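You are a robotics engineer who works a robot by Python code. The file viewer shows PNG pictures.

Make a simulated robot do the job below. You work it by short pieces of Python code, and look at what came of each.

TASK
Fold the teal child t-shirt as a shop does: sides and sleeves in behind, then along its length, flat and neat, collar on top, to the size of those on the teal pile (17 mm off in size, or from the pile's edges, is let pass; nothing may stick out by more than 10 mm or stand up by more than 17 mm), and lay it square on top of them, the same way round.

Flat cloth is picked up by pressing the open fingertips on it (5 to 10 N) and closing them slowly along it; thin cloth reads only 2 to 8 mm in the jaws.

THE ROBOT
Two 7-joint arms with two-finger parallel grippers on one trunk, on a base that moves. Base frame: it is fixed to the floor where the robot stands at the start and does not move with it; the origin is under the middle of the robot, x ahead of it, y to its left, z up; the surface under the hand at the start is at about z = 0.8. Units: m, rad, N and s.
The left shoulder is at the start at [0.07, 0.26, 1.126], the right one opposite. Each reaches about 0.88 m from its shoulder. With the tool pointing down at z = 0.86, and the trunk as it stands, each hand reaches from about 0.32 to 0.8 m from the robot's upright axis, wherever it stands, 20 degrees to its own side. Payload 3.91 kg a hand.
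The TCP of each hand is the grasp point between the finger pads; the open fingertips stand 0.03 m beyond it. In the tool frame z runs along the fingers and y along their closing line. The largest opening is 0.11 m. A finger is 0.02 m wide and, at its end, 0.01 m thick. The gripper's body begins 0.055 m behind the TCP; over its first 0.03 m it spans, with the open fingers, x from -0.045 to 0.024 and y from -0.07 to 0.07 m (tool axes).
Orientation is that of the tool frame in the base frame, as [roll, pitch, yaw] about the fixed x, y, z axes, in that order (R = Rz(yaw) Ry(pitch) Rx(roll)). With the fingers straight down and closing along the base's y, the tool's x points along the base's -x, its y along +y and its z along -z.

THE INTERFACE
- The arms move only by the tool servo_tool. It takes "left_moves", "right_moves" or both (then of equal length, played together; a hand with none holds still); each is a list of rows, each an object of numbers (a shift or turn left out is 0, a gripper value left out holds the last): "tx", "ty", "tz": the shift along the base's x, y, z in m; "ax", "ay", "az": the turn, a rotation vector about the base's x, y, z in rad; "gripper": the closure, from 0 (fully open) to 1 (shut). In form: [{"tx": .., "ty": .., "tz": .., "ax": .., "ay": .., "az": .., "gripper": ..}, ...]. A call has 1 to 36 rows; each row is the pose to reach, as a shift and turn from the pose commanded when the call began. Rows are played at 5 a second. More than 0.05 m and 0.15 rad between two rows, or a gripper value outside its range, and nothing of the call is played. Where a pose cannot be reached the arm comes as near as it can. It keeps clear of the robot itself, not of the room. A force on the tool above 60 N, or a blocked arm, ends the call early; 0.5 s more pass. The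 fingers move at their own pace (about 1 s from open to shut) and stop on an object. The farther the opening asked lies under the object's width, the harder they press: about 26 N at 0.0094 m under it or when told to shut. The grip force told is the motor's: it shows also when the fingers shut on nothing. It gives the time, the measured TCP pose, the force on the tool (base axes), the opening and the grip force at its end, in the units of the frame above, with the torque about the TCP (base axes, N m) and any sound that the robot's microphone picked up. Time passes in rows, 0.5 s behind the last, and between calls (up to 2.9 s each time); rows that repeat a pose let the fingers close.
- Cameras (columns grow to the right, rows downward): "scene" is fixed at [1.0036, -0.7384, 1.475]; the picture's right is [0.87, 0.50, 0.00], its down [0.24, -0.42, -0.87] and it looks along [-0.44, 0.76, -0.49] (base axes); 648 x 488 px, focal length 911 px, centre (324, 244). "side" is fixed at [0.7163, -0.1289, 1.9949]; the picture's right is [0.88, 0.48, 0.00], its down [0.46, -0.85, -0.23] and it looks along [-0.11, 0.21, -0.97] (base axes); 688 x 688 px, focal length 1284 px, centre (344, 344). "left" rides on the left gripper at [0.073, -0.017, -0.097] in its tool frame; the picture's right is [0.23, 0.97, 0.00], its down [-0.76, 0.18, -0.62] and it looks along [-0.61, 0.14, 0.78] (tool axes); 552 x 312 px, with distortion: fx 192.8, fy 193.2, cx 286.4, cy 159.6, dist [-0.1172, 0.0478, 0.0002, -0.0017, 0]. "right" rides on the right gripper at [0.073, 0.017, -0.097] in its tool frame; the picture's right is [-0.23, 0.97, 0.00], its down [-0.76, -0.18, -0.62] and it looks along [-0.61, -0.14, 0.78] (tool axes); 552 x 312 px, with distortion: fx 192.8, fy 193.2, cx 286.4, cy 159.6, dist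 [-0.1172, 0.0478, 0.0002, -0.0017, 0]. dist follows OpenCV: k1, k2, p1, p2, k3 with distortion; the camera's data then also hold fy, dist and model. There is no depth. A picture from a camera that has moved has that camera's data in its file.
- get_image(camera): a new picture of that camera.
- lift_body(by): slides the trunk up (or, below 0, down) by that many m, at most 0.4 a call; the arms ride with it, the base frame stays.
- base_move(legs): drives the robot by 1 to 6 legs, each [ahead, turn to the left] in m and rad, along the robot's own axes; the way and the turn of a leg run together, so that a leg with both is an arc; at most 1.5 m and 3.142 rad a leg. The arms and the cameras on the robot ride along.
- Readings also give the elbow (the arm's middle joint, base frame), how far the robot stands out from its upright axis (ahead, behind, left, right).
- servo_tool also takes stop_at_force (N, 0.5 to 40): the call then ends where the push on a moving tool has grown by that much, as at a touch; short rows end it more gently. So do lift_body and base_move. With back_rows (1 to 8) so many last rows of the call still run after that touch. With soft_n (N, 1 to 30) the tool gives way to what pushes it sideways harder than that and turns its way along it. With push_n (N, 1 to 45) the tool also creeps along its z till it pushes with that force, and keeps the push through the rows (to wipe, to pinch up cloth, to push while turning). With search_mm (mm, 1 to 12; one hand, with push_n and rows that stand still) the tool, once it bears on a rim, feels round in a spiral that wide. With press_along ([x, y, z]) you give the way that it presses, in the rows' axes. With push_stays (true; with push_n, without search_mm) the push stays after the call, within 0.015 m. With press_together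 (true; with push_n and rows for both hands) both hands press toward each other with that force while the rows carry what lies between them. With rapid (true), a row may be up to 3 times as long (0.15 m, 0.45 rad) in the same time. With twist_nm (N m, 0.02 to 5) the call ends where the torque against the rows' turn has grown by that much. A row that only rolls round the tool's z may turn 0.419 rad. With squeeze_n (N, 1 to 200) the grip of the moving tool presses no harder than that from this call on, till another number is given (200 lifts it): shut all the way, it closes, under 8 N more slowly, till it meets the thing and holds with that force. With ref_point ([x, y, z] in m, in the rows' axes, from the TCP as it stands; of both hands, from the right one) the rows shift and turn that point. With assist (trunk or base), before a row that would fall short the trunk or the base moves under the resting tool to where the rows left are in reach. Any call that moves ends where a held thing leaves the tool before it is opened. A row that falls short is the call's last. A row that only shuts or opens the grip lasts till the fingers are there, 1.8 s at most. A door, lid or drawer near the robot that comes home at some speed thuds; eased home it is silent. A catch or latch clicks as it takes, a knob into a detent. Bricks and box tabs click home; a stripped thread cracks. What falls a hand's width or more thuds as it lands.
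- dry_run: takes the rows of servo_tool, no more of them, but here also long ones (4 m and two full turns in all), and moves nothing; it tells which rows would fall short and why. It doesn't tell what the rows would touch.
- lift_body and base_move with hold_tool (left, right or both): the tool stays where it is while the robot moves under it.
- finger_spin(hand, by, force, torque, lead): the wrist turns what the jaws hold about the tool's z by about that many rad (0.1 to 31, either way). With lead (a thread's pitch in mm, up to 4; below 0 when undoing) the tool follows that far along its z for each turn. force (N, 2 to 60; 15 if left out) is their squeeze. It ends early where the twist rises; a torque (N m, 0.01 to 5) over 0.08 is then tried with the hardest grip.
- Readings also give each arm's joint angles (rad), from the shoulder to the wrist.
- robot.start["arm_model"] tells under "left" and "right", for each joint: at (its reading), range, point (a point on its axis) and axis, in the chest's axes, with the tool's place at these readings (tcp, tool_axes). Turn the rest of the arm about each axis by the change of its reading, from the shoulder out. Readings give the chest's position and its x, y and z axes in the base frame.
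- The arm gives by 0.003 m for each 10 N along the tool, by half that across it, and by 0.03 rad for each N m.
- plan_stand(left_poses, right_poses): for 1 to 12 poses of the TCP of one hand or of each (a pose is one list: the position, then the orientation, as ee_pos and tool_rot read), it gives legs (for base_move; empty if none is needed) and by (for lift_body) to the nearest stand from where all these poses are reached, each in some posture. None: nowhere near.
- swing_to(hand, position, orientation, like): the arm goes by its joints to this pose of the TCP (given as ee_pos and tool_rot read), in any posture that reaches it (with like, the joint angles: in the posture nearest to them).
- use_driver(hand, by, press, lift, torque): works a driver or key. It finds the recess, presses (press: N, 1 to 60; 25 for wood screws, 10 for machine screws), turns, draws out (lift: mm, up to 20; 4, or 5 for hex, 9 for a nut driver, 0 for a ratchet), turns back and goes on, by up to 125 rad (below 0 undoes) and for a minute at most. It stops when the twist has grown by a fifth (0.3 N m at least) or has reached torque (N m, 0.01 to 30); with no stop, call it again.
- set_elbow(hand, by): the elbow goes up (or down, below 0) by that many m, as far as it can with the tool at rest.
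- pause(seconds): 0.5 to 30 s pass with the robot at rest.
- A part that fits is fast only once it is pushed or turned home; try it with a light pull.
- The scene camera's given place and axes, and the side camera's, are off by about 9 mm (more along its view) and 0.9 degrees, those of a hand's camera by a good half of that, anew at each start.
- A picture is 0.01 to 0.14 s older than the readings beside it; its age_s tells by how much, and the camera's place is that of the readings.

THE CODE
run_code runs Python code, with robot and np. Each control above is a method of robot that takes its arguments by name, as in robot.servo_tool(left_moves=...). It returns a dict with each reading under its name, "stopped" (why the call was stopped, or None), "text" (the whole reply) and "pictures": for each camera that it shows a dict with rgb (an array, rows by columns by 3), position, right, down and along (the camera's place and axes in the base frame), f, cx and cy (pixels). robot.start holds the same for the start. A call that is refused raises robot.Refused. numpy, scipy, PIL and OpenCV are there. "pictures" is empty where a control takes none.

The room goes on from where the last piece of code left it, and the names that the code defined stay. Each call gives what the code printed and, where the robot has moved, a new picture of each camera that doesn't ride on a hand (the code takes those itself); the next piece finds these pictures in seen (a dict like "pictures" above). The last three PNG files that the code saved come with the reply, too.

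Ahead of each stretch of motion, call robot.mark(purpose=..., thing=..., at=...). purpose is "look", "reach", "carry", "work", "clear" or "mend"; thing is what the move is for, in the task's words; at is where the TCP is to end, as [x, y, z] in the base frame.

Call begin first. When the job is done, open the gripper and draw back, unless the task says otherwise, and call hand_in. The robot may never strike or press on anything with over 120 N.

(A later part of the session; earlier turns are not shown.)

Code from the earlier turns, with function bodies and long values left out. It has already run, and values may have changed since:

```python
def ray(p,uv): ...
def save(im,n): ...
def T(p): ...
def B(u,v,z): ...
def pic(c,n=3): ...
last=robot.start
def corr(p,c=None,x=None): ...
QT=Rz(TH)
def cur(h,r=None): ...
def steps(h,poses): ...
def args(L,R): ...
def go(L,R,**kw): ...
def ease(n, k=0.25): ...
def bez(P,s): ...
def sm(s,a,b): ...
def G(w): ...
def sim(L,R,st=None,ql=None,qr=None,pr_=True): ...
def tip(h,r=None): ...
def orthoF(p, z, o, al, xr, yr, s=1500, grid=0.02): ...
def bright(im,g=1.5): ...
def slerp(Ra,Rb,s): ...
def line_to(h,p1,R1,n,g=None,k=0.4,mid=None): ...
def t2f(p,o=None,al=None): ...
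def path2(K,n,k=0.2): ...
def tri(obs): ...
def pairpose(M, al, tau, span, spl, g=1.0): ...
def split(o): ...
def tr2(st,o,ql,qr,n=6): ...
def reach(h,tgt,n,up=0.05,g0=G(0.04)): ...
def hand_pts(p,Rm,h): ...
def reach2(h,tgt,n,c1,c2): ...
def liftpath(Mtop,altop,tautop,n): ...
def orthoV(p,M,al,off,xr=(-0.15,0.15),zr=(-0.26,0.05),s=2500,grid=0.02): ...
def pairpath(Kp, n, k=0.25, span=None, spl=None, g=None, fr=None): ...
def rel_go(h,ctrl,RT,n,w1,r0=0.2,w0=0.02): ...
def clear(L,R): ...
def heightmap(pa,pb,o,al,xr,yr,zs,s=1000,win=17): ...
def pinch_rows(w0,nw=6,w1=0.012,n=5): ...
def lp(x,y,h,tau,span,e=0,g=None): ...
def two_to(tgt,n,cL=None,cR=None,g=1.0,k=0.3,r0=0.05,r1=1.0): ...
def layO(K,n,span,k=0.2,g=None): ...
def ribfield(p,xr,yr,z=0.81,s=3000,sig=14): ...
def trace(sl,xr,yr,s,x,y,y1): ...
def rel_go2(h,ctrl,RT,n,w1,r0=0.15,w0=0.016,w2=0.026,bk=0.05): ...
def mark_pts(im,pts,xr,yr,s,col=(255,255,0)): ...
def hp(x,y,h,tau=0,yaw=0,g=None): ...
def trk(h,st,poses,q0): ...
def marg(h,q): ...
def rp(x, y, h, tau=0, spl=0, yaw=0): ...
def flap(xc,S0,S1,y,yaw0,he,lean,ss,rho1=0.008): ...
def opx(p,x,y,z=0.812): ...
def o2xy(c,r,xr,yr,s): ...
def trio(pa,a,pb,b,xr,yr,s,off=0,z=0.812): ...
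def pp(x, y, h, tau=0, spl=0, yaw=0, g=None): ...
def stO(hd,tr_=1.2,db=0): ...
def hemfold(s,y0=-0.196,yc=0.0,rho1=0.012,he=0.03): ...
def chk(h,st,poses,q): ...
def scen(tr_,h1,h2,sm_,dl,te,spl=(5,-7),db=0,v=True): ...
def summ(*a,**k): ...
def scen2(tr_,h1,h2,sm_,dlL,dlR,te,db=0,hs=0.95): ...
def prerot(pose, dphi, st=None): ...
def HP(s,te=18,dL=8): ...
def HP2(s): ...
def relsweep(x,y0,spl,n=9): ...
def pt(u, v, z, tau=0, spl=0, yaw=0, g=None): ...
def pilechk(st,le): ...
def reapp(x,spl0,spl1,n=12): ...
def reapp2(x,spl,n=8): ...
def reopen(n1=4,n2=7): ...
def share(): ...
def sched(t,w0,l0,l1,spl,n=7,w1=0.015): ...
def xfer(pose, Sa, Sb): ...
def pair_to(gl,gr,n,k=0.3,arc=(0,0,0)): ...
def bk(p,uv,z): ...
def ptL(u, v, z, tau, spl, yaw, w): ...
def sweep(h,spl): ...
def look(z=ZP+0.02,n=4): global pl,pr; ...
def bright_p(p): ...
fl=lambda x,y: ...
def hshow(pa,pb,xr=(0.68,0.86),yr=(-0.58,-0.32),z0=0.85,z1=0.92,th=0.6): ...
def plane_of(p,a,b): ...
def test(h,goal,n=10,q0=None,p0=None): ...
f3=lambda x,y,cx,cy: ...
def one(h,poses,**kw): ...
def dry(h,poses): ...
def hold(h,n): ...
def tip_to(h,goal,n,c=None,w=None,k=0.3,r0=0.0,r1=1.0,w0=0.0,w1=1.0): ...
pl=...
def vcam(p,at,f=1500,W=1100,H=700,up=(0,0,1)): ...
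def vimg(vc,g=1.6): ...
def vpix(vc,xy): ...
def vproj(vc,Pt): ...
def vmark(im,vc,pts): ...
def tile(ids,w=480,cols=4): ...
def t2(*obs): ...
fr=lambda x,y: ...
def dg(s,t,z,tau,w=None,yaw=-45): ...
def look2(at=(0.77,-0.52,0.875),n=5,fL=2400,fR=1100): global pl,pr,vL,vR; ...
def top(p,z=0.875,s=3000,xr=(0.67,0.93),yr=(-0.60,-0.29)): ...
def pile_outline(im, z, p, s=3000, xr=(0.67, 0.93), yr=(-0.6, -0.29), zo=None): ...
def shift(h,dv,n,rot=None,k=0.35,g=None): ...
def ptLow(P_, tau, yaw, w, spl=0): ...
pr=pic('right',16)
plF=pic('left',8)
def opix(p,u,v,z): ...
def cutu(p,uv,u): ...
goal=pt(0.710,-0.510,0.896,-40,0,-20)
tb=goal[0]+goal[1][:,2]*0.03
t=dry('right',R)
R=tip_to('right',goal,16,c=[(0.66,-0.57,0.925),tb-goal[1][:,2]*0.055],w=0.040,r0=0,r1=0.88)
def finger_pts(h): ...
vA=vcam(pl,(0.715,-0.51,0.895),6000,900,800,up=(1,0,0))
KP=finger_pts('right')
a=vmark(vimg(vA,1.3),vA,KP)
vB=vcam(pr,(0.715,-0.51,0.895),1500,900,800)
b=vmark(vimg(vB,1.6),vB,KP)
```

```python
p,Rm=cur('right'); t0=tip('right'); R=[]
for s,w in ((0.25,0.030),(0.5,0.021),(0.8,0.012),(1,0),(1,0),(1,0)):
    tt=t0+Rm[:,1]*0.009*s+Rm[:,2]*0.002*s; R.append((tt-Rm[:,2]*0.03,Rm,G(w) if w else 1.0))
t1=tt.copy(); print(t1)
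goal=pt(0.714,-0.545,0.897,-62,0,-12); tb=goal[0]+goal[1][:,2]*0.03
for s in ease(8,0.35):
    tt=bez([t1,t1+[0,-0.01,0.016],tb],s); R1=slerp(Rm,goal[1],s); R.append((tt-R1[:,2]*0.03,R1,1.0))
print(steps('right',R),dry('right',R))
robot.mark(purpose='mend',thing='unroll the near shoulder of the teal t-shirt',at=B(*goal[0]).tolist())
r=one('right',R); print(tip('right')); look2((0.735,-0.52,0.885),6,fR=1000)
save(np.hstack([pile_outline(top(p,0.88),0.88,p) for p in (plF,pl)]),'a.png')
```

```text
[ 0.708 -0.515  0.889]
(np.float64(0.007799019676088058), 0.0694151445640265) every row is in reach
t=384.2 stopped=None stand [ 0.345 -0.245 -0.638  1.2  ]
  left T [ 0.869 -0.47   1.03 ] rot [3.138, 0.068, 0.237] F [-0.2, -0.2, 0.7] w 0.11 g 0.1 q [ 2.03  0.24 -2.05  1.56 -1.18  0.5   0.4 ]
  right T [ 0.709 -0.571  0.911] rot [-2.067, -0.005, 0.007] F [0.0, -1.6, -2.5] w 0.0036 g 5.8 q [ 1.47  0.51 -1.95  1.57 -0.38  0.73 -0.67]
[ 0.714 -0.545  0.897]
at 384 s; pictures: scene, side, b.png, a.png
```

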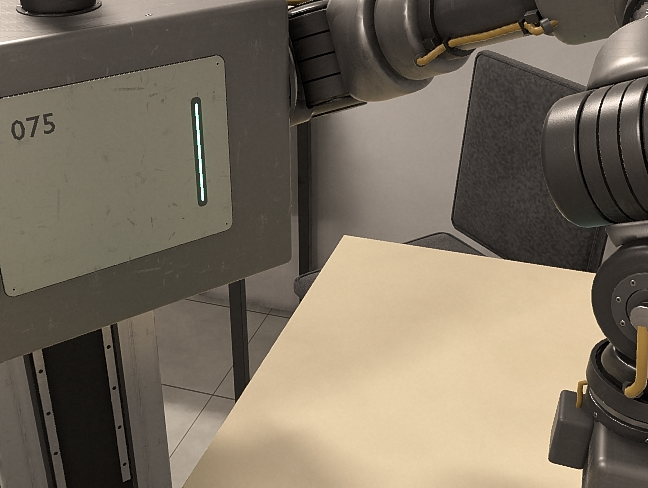

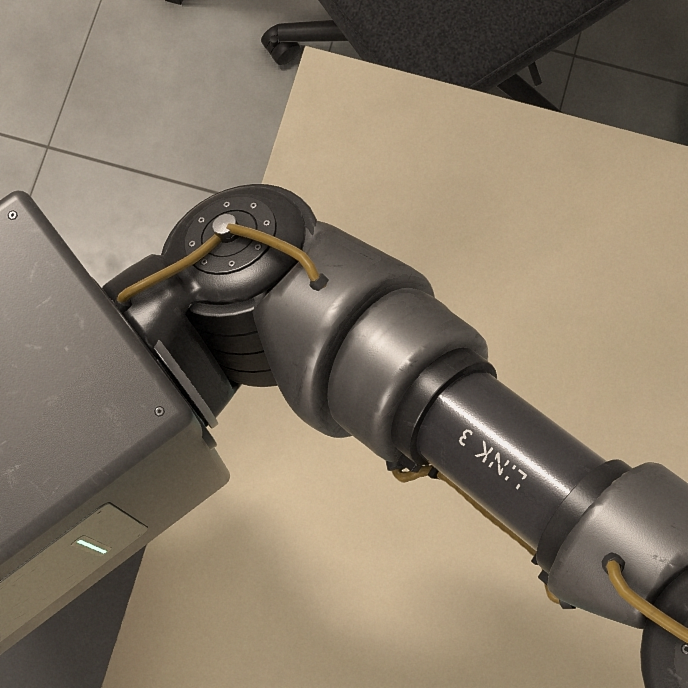

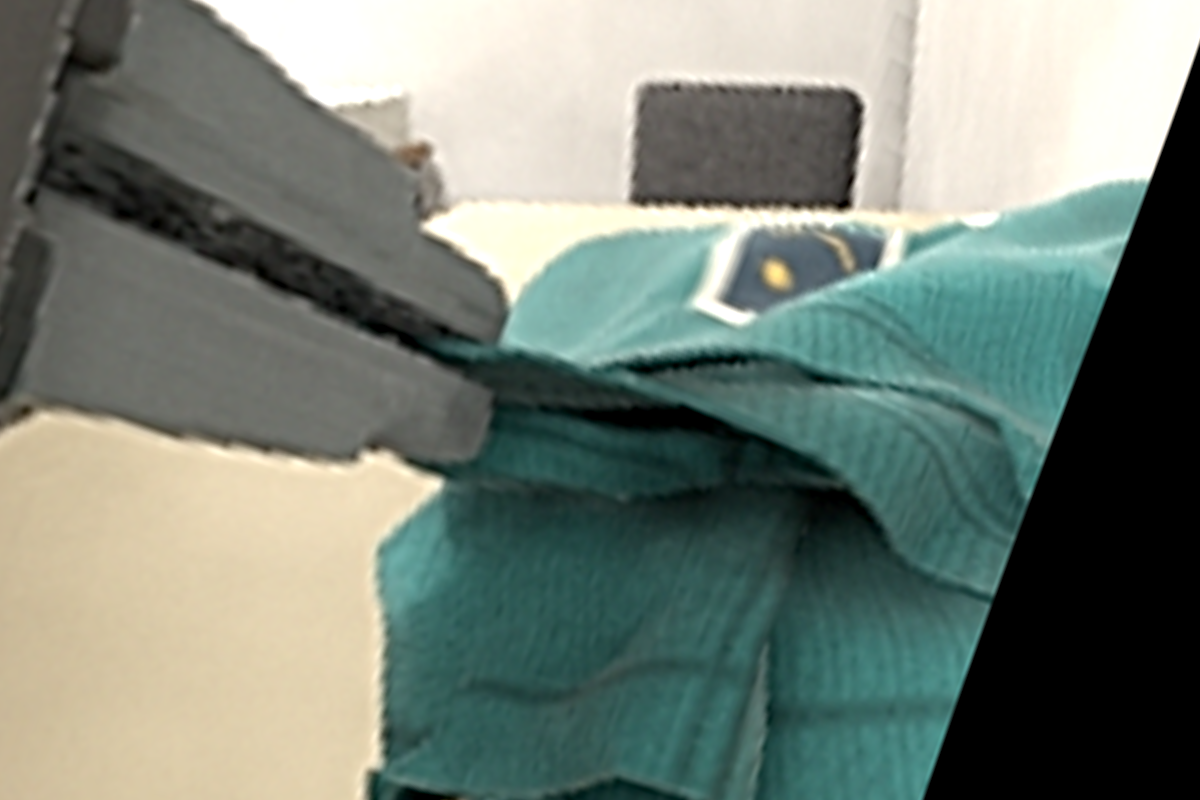

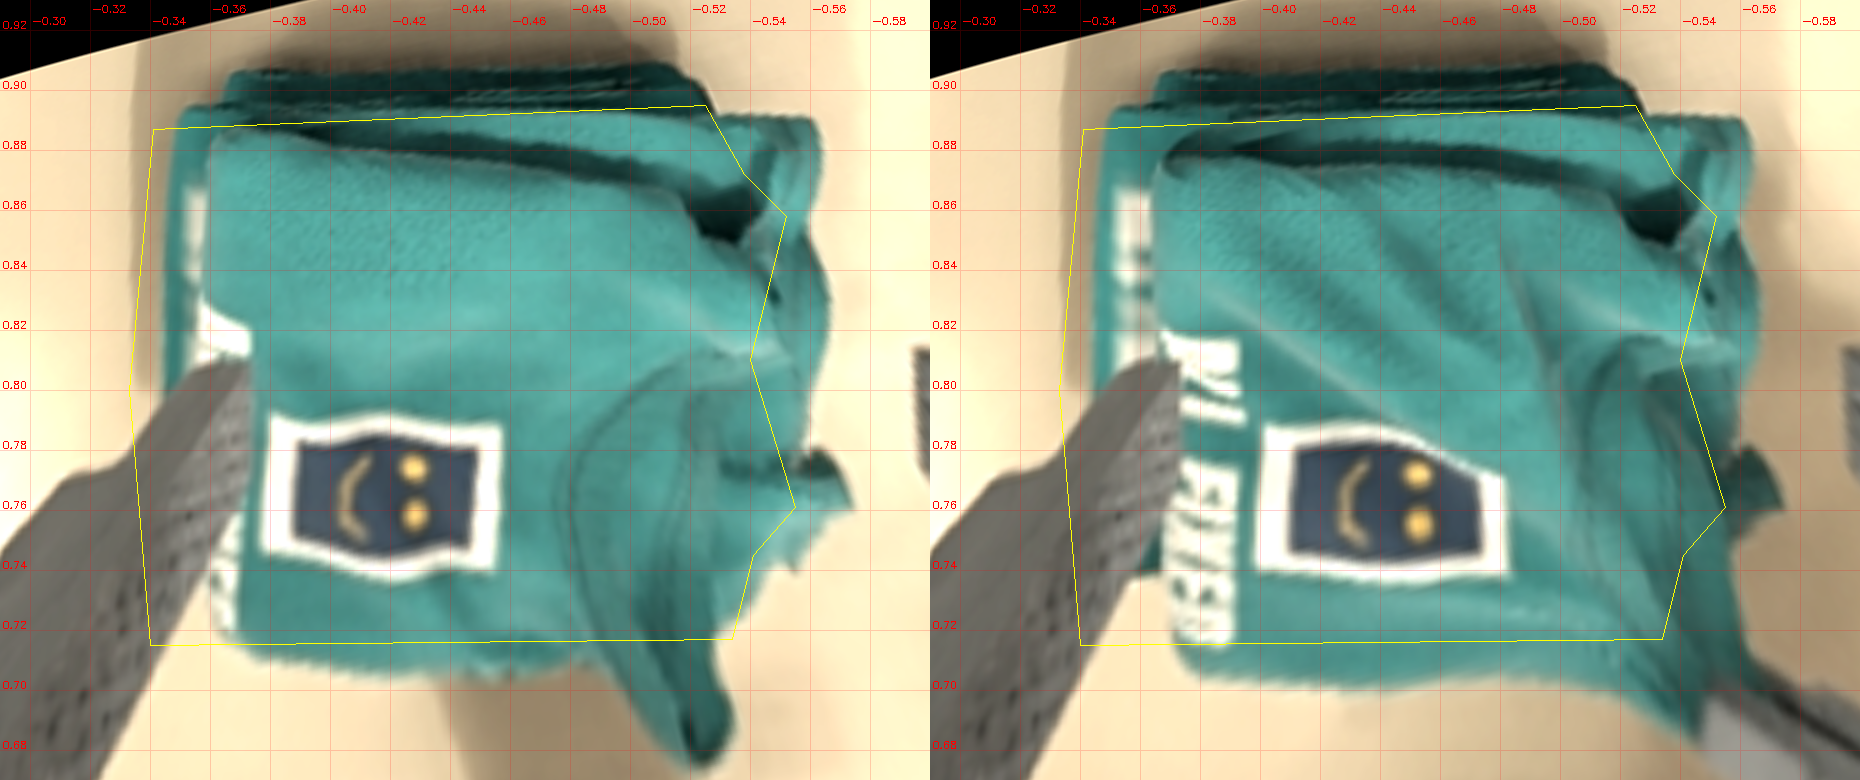

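```python
plG=pl
gl=pt(0.853,-0.521,0.885,0,0,-88)
L=tip_to('left',gl,16,c=[(0.86,-0.51,0.99),(0.853,-0.521,0.95)],w=0.052,r0=0,r1=0.0001+1.0,k=0.25)
# turn early, descend late
p0,Ra=cur('left'); L=[((x[0]+x[1][:,2]*0.03)-slerp(Ra,gl[1],min(1,(i+1)/13))[:,2]*0.03,slerp(Ra,gl[1],min(1,(i+1)/13)),x[2]) for i,x in enumerate(L)]
t0=tip('right'); gr=pt(*t0,-62,0,-35); R=tip_to('right',gr,8); R+= [R[-1]]*8
print(steps('left',L),steps('right',R),min(clear(L,R)),max(hand_pts(l[0],l[1],'left')[:,0].max() for l in L))
a,b=sim(L,R); t=robot.dry_run(**args(L,R))['text']; print(t)
e1=pt(0.876,-0.566,0.892,0,0,-88); e2=pt(0.724,-0.570,0.888,-62,0,-35); print(clear([e1],[e2]),robot.dry_run(**args([e1],[e2]))['text'])
```

```text
(np.float64(0.013154256515992753), 0.11996228736470924) (np.float64(0.0017453229799995345), 0.06647316831571884) 0.087 0.9803785912330022
Lerr 0.0 Rerr 0.0 armdist 0.16 q end [ 1.77  0.09 -2.03  1.39 -1.17  0.27 -1.16] [ 1.12  0.7  -1.45  1.86 -0.57  0.2  -0.56]
every row is in reach
[0.091] every row is in reach
at 384 s; pictures: scene, side
```

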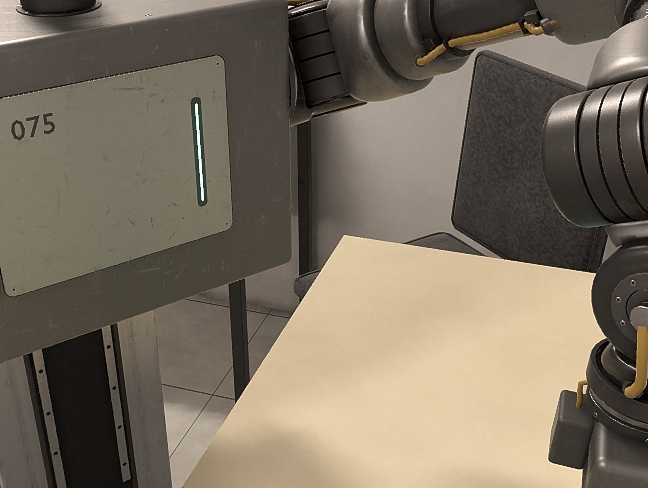

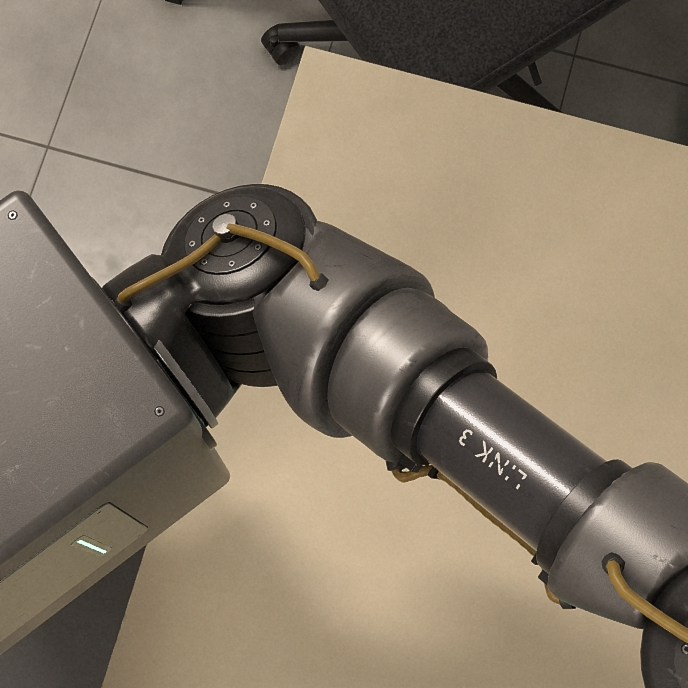

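```python
c=min(clear(L,hold('right',len(L)))); print(c, clear([e1],[pt(0.724,-0.570,0.888,-62,0,-12)]))
t=dry('left',L); print(t)
def look3(atL=(0.85,-0.52,0.885),atR=(0.76,-0.52,0.885),fL=900,fR=800,n=6):
    global pl,pr,vL,vR
    pl=pic('left',n);pr=pic('right',n)
    vL=vcam(pl,atL,fL,1200,800); vR=vcam(pr,atR,fR,1200,700); save(vimg(vL,1.3),'a.png'); save(vimg(vR,1.4),'b.png')
if c>0.02 and t=='every row is in reach':
    robot.mark(purpose='mend',thing='far shoulder of the teal t-shirt',at=B(*gl[0]).tolist())
    r=one('left',L); print(tip('left')); look3()
```

```text
0.07 [0.072]
every row is in reach
t=388.1 stopped=None stand [ 0.345 -0.245 -0.638  1.2  ]
  left T [ 0.853 -0.521  0.915] rot [3.14, 0.002, -1.321] F [0.0, -0.4, 0.8] w 0.0512 g 0.0 q [ 1.87  0.04 -2.26  1.44 -0.93  0.38 -1.04]
  right T [ 0.709 -0.571  0.911] rot [-2.067, -0.005, 0.007] F [-0.5, -1.3, -3.0] w 0.0036 g 6.4 q [ 1.47  0.51 -1.95  1.57 -0.38  0.73 -0.67]
[ 0.853 -0.521  0.885]
at 389 s; pictures: scene, side, a.png, b.png
```

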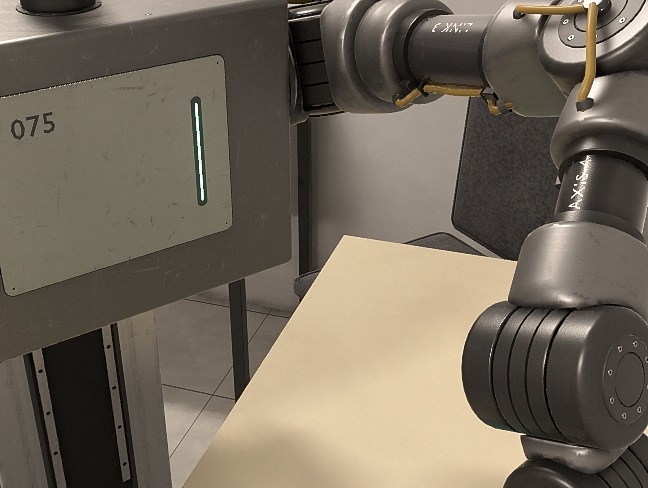

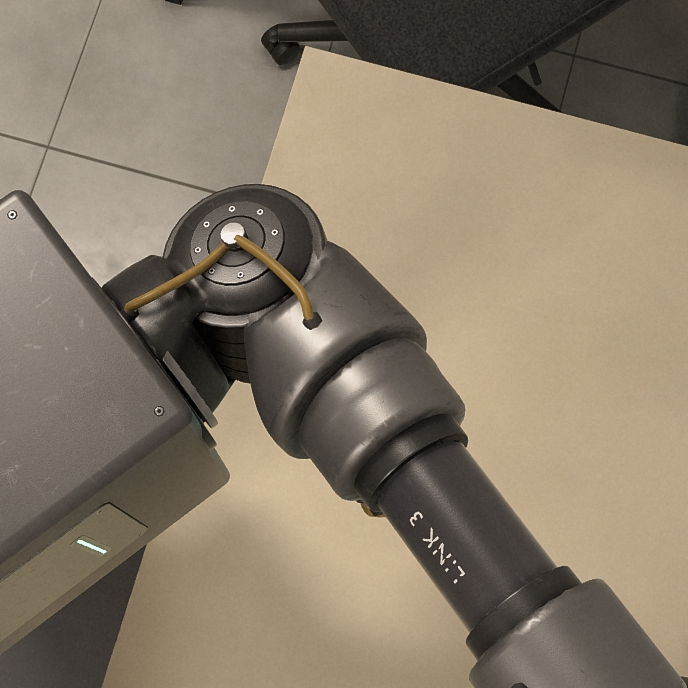

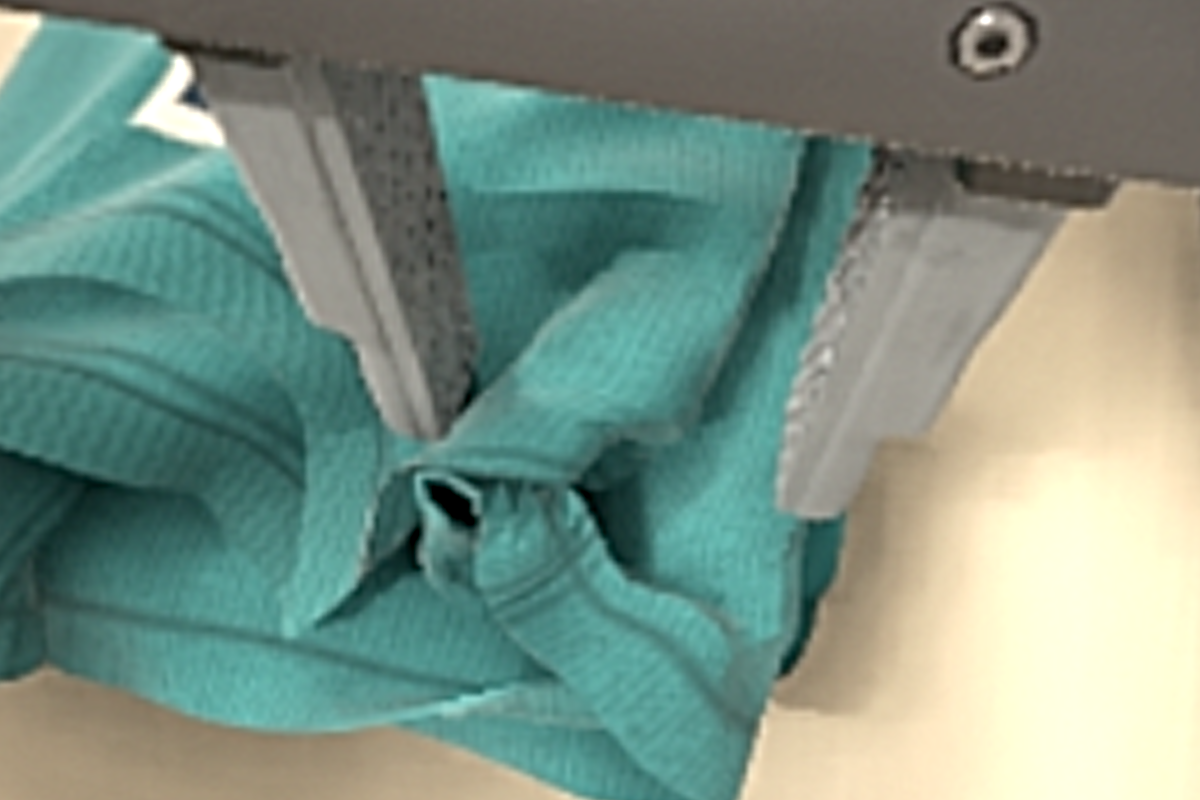

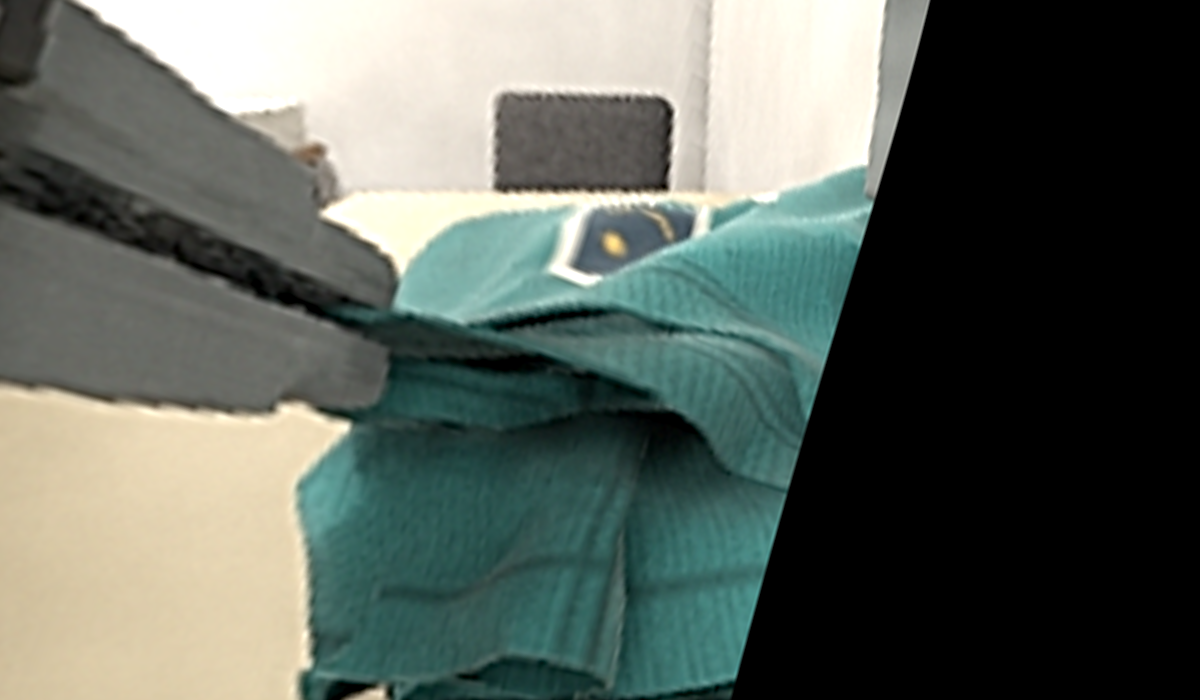

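```python
plH=pl; vH=vL
print('corner',*t2((plH,vpix(vH,(683,432))),(plG,opix(plG,0.866,-0.516,0.88))))
print('notch',*t2((plH,vpix(vH,(615,432))),(plG,opix(plG,0.853,-0.524,0.88))))
print('seam end',*t2((plH,vpix(vH,(572,478))),(plG,opix(plG,0.847,-0.537,0.88))))
print('far tip',*t2((plH,vpix(vH,(288,636))),(plG,opix(plG,0.812,-0.558,0.88))))
# edge line by stereo of lines
def rayT(p,uv):
    q=corr(p); return T(q['position']),QT.T@ray(q,uv)[0]
for xy in [(700,410),(740,310),(780,220),(803,145)]:
    c,dd=rayT(plH,vpix(vH,xy)); print(xy,[(c+dd*(z-c[2])/dd[2]).round(3).tolist() for z in (0.875,0.885,0.895)])
for u_,v_ in [(0.868,-0.505),(0.871,-0.49),(0.874,-0.47),(0.875,-0.45)]:
    c,dd=rayT(plG,opix(plG,u_,v_,0.88)); print([(c+dd*(z-c[2])/dd[2]).round(3).tolist() for z in (0.875,0.885,0.895)])
save(np.hstack([orthoF(bright_p(p),0.888,(0,0),0,(0.79,0.91),(-0.59,-0.44),6000,0.01) for p in (plG,plH)]),'a.png')
```

```text
corner [ 0.864 -0.517  0.875] [[-0.1, -0.1], [-0.1, 0.1]]
notch [ 0.854 -0.523  0.882] [[-0.1, -0.1], [-0.1, 0.1]]
seam end [ 0.849 -0.535  0.885] [[0.0, 0.0], [0.0, -0.0]]
far tip [ 0.806 -0.564  0.865] [[2.4, 1.7], [0.7, -1.3]]
(700, 410) [[0.866, -0.512, 0.875], [0.866, -0.518, 0.885], [0.867, -0.524, 0.895]]
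(740, 310) [[0.869, -0.488, 0.875], [0.869, -0.496, 0.885], [0.869, -0.504, 0.895]]
(780, 220) [[0.873, -0.464, 0.875], [0.873, -0.473, 0.885], [0.873, -0.483, 0.895]]
(803, 145) [[0.875, -0.441, 0.875], [0.874, -0.453, 0.885], [0.874, -0.464, 0.895]]
[[0.866, -0.506, 0.875], [0.87, -0.504, 0.885], [0.873, -0.502, 0.895]]
[[0.869, -0.491, 0.875], [0.873, -0.489, 0.885], [0.876, -0.488, 0.895]]
[[0.872, -0.47, 0.875], [0.876, -0.47, 0.885], [0.879, -0.469, 0.895]]
[[0.873, -0.45, 0.875], [0.877, -0.45, 0.885], [0.88, -0.45, 0.895]]
at 389 s; pictures: a.png
```

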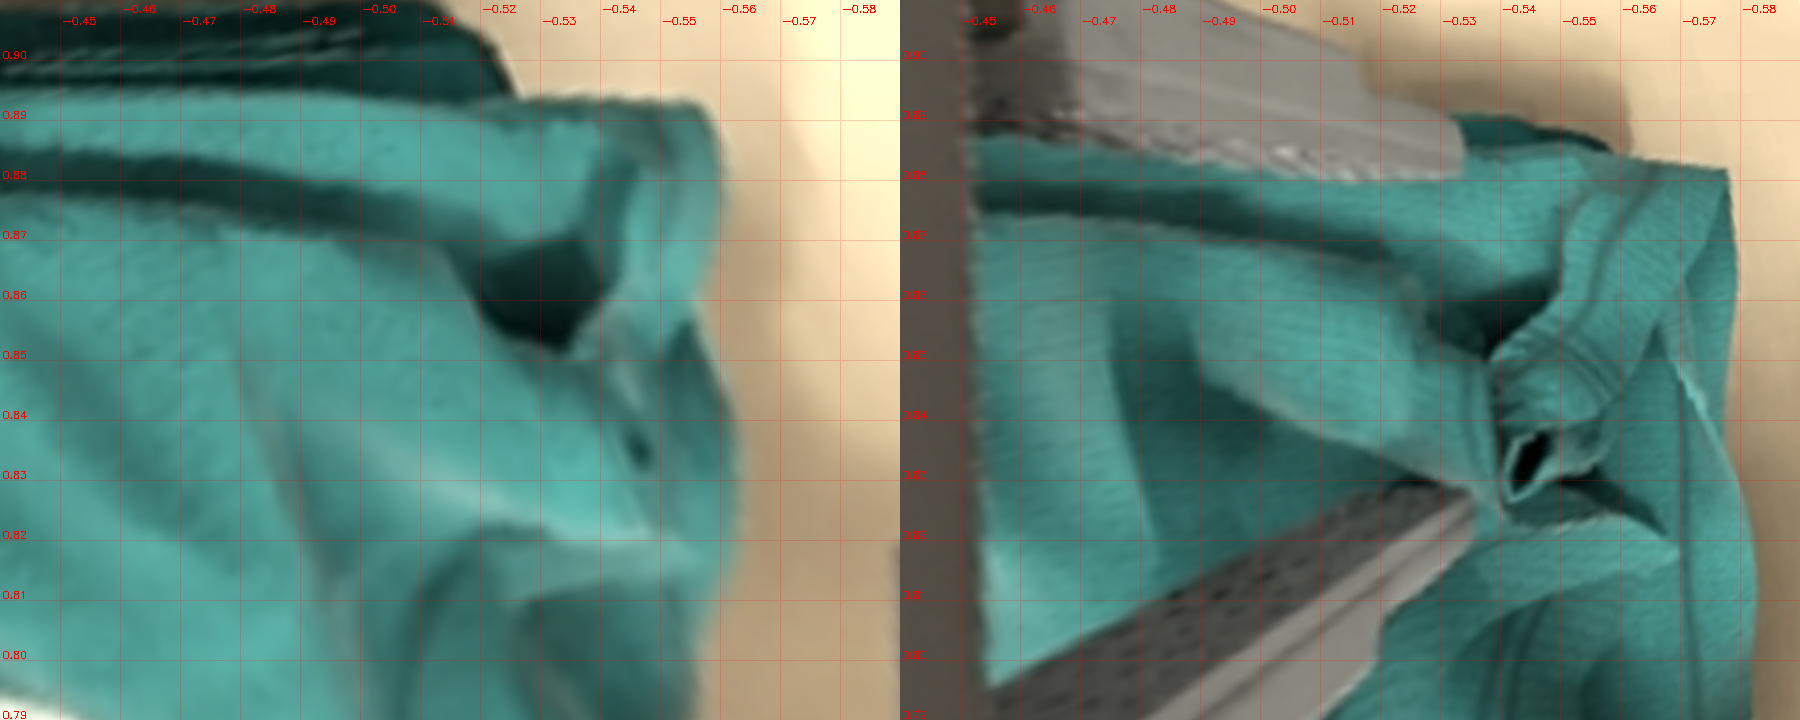

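```python
gl=pt(0.857,-0.503,0.874,10,0,-88)
L=tip_to('left',gl,7,c=[(0.855,-0.515,0.905),(0.858,-0.503,0.898)],w=0.037,w1=0.6)
for w in (0.029,0.021,0.012): L.append((gl[0],gl[1],G(w)))
L+=[(gl[0],gl[1],1.0)]*3
print(steps('left',L),min(clear(L,hold('right',len(L)))),max(hand_pts(l[0],l[1],'left')[:,0].max() for l in L)); t=dry('left',L); print(t)
if t=='every row is in reach':
    robot.mark(purpose='mend',thing='far shoulder of the teal t-shirt',at=B(*gl[0]).tolist())
    r=one('left',L); print(tip('left')); look3()
```

```text
(np.float64(0.009014596835565793), 0.03260310798395855) 0.072 0.9492926478180568
every row is in reach
t=393.0 stopped=None stand [ 0.345 -0.245 -0.638  1.2  ]
  left T [ 0.862 -0.503  0.904] rot [2.964, 0.0, -1.321] F [-2.4, -0.8, 3.5] w 0.0045 g 26.1 q [ 1.82  0.12 -2.26  1.39 -0.89  0.52 -1.15]
  right T [ 0.709 -0.571  0.911] rot [-2.067, -0.005, 0.005] F [0.5, -1.2, -3.0] w 0.0036 g 6.1 q [ 1.47  0.51 -1.95  1.57 -0.38  0.73 -0.67]
[ 0.856 -0.503  0.875]
at 393 s; pictures: scene, side, a.png, b.png
```

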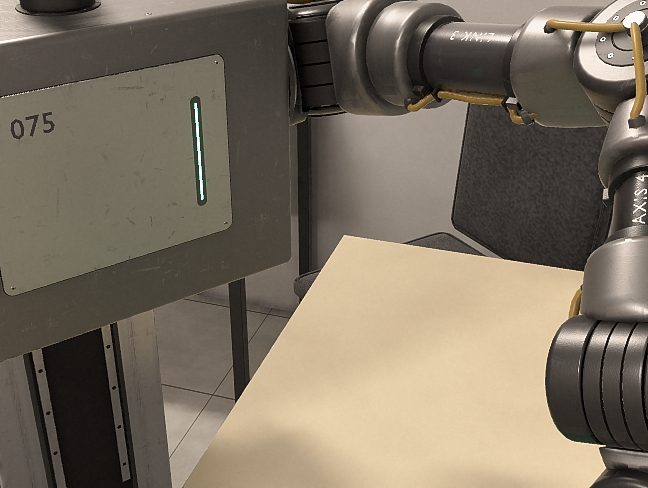

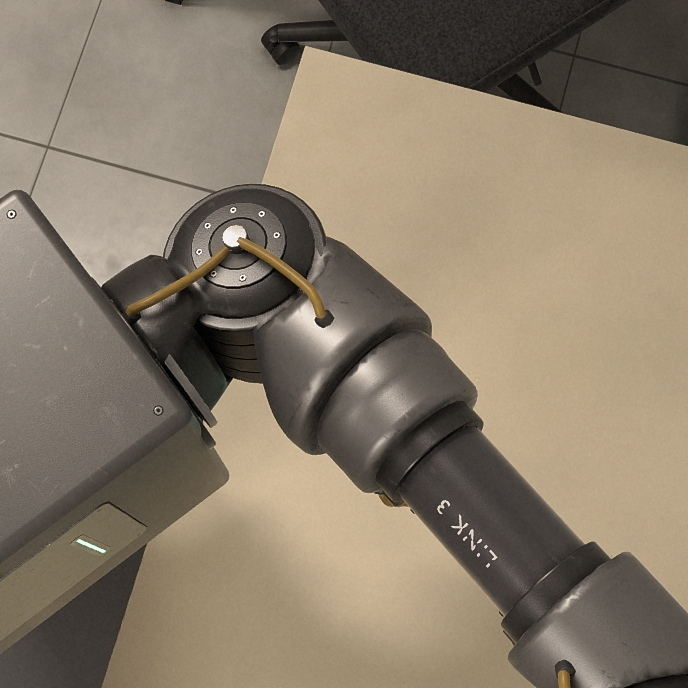

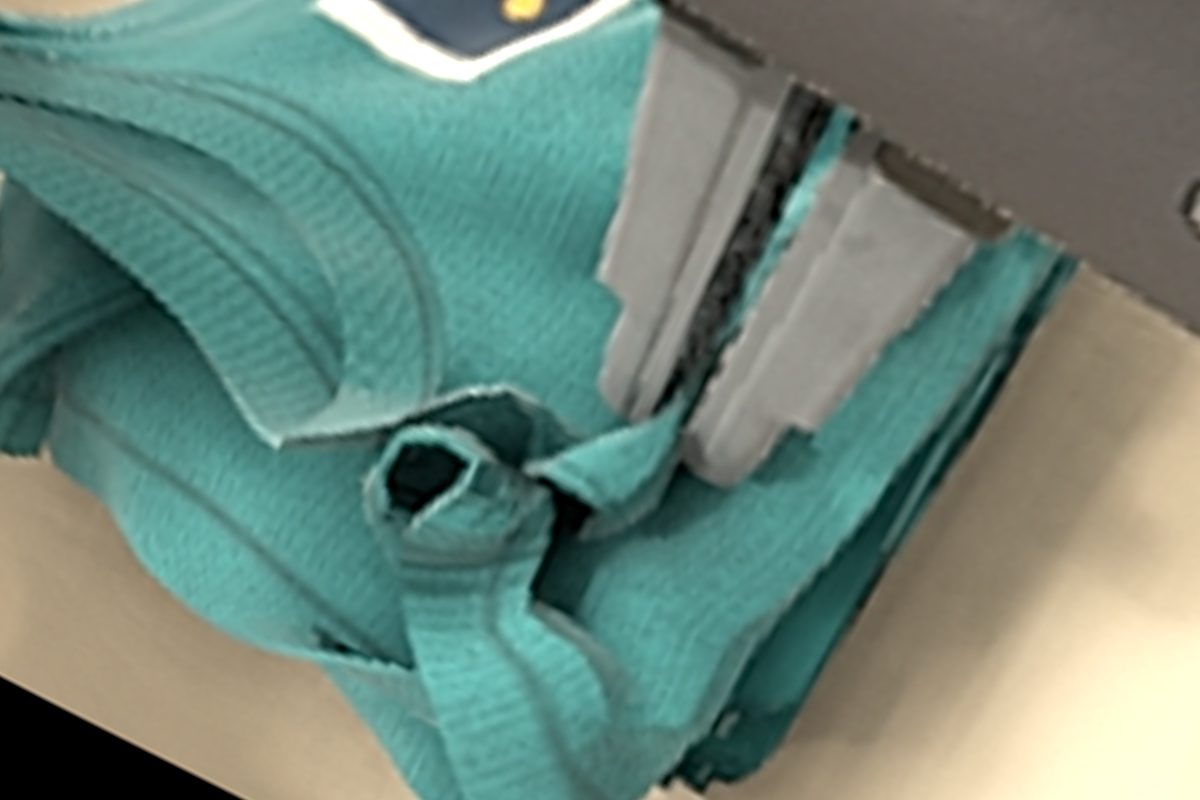

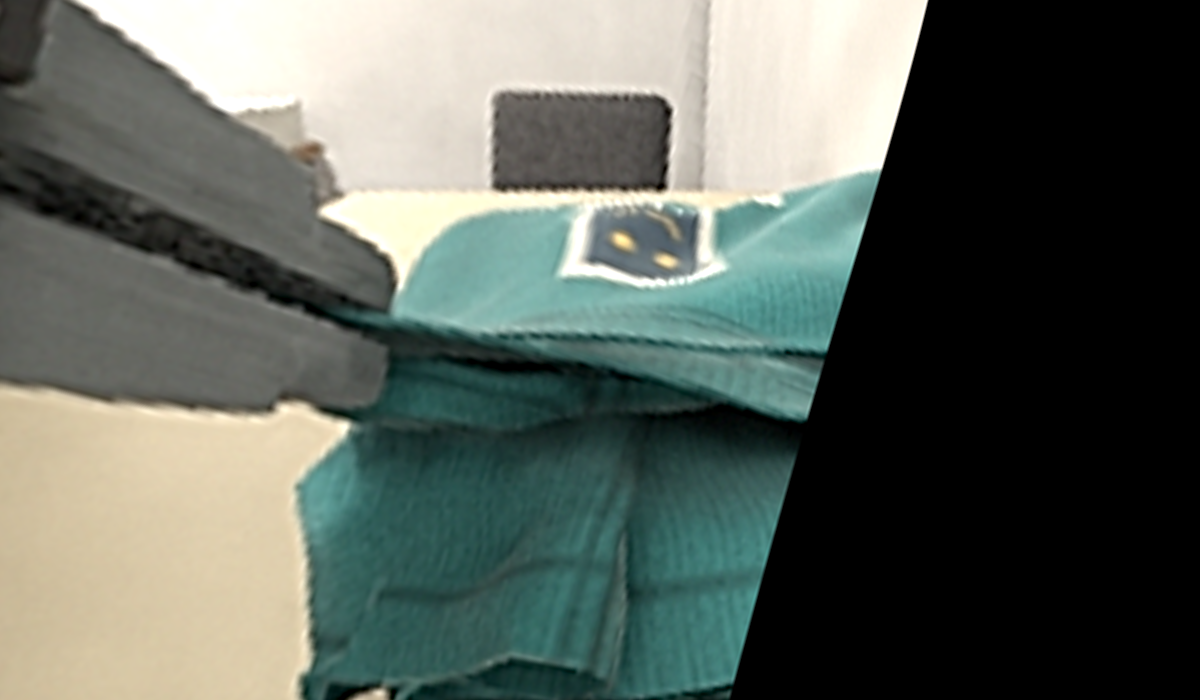

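```python
tl,tr=tip('left'),tip('right'); (p_,Rl),(p_,Rr)=cur('left'),cur('right')
gl=pt(0.867,-0.546,0.897,8,0,-88); tl1=np.array([0.867,-0.546,0.897]); tr1=np.array([0.727,-0.568,0.897]); L=[];R=[]
for s in ease(11,0.3):
    a=bez([tl,tl+[0,-0.002,0.035],tl1+[0,0.012,0.006],tl1],s); b=tr+(tr1-tr)*sm(s,0.35,1.0); R1=slerp(Rl,gl[1],s)
    L.append((a-R1[:,2]*0.03,R1,1.0)); R.append((b-Rr[:,2]*0.03,Rr,1.0))
print([round(float(np.linalg.norm((x[0]+x[1][:,2]*0.03)-(y[0]+y[1][:,2]*0.03))),3) for x,y in zip(L,R)],np.linalg.norm(tl-tr))
t=robot.dry_run(**args(L,R))['text']; print(t,min(clear(L,R)))
if t=='every row is in reach':
    robot.mark(purpose='mend',thing='draw the top half of the teal t-shirt straight',at=B(*gl[0]).tolist())
    r=go(L,R); look3((0.84,-0.54,0.885),(0.77,-0.54,0.885),750,750)
```

```text
[0.149, 0.149, 0.148, 0.148, 0.149, 0.148, 0.146, 0.144, 0.143, 0.142, 0.142] 0.149806892730398
every row is in reach 0.081
t=395.6 stopped=None stand [ 0.345 -0.245 -0.638  1.2  ]
  left T [ 0.871 -0.545  0.926] rot [3.011, -0.002, -1.319] F [-0.5, -0.1, 0.4] w 0.0045 g 26.2 q [ 1.83  0.01 -2.24  1.19 -0.97  0.6  -1.21]
  right T [ 0.721 -0.594  0.911] rot [-2.067, -0.005, 0.005] F [-0.1, -2.0, -2.7] w 0.0036 g 5.8 q [ 1.48  0.49 -1.96  1.48 -0.39  0.81 -0.69]
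at 397 s; pictures: scene, side, a.png, b.png
```

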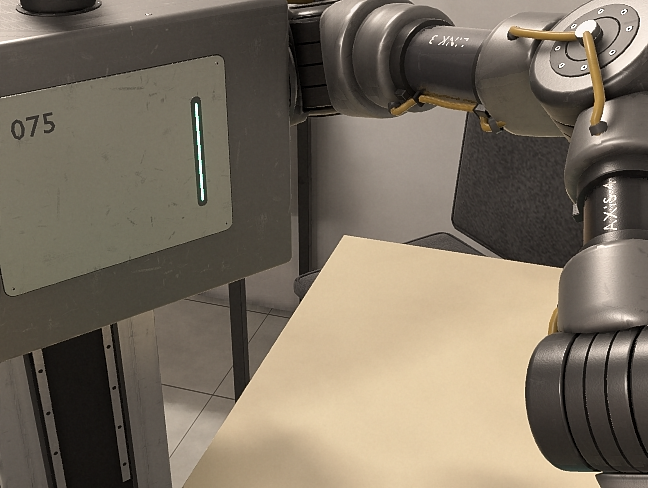

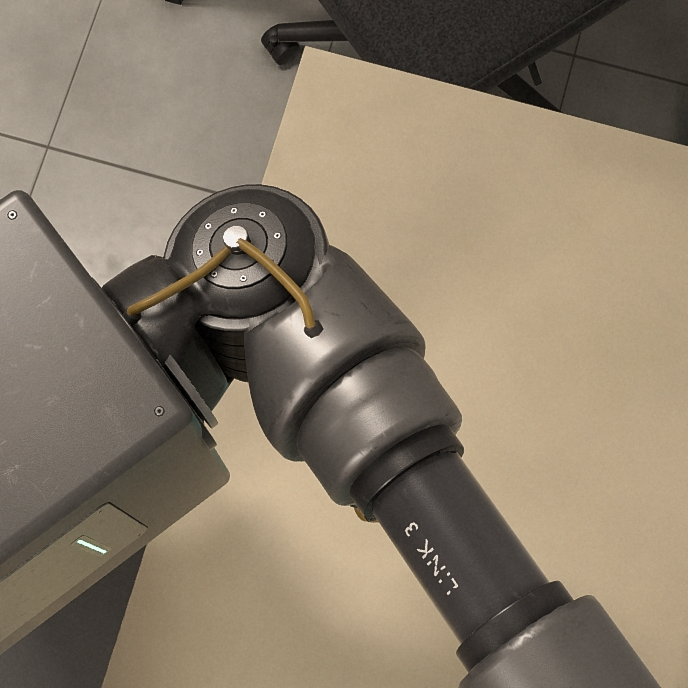

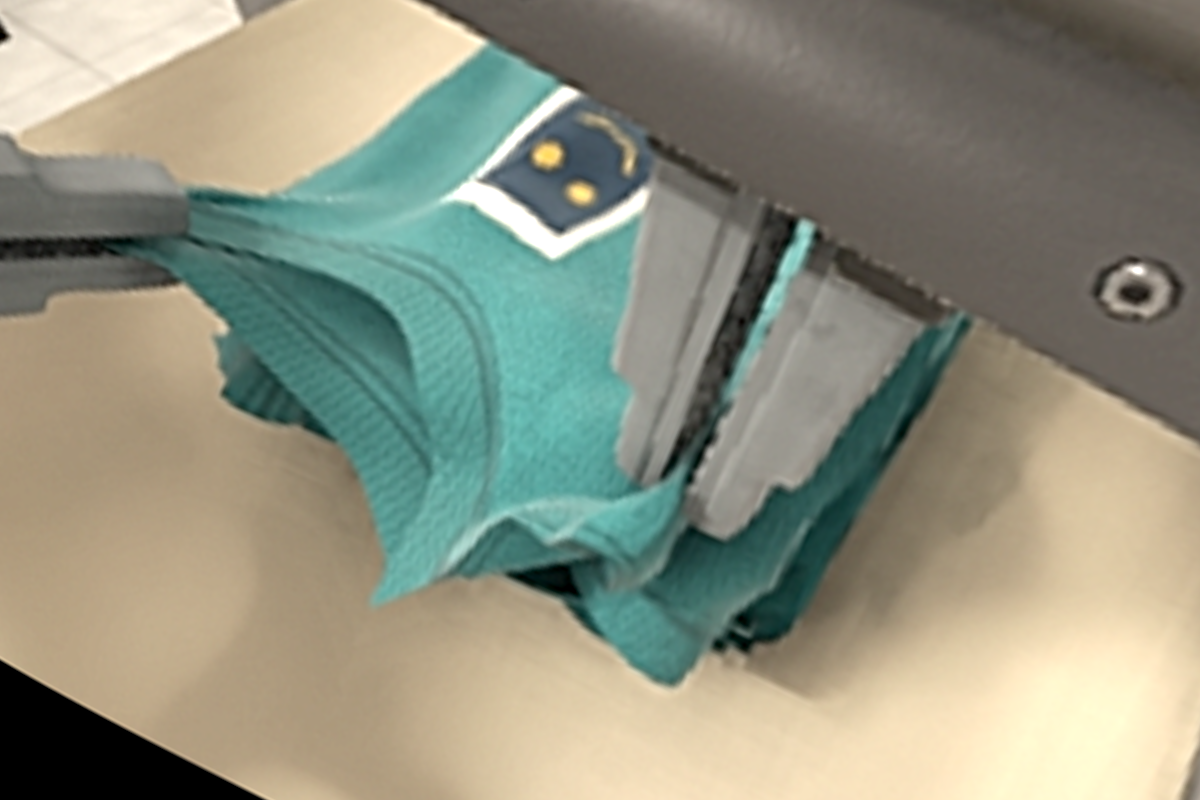

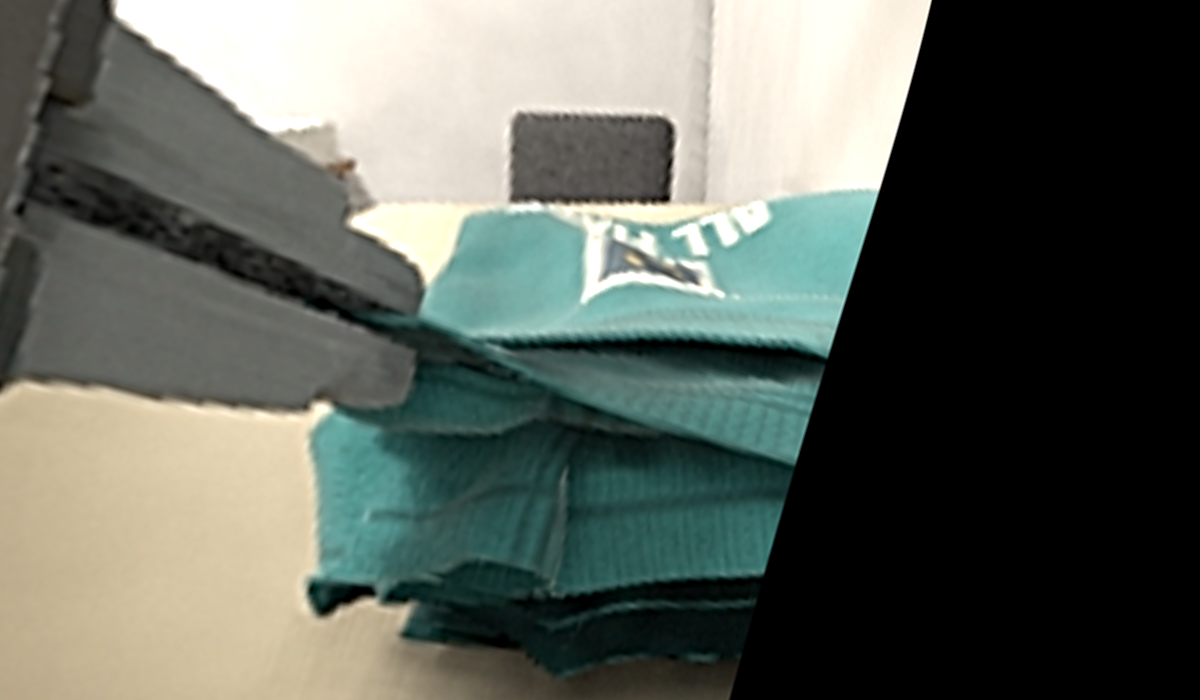

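```python
plI,prI,vI,vJ=pl,pr,vL,vR
print('print TR far',*t2((plI,vpix(vI,(556,258))),(prI,vpix(vJ,(725,296)))))
print('print TR near',*t2((plI,vpix(vI,(447,198))),(prI,vpix(vJ,(583,304)))))
def atz(p,uv,zs): c,dd=rayT(p,uv); return [(c+dd*(z-c[2])/dd[2]).round(3).tolist() for z in zs]
print('hem far corner',atz(plI,vpix(vI,(680,686)),(0.85,0.86,0.87)))
print('far collar tip',atz(plI,vpix(vI,(373,603)),(0.87,0.88,0.89)))
print('hem near',*t2((plI,vpix(vI,(225,395))),(prI,vpix(vJ,(320,612)))),*t2((plI,vpix(vI,(218,340))),(prI,vpix(vJ,(310,583)))))
print('near edge',[atz(plI,vpix(vI,q),(0.87,0.88)) for q in ((290,188),(380,130),(490,45))])
save(np.hstack([pile_outline(top(p,0.875),0.88,p) for p in (plG,plI)]),'a.png')
```

```text
print TR far [ 0.803 -0.512  0.889] [[1.4, 1.5], [1.0, -2.2]]
print TR near [ 0.766 -0.513  0.888] [[0.4, 0.4], [0.3, -0.5]]
hem far corner [[0.886, -0.571, 0.85], [0.887, -0.573, 0.86], [0.888, -0.576, 0.87]]
far collar tip [[0.828, -0.602, 0.87], [0.833, -0.603, 0.88], [0.838, -0.604, 0.89]]
hem near [ 0.721 -0.58   0.839] [[4.8, 3.9], [4.8, -7.5]] [ 0.712 -0.571  0.844] [[1.1, 1.0], [1.2, -1.7]]
near edge [[[0.707, -0.527, 0.87], [0.72, -0.533, 0.88]], [[0.706, -0.489, 0.87], [0.719, -0.497, 0.88]], [[0.699, -0.427, 0.87], [0.712, -0.44, 0.88]]]
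at 397 s; pictures: a.png
```

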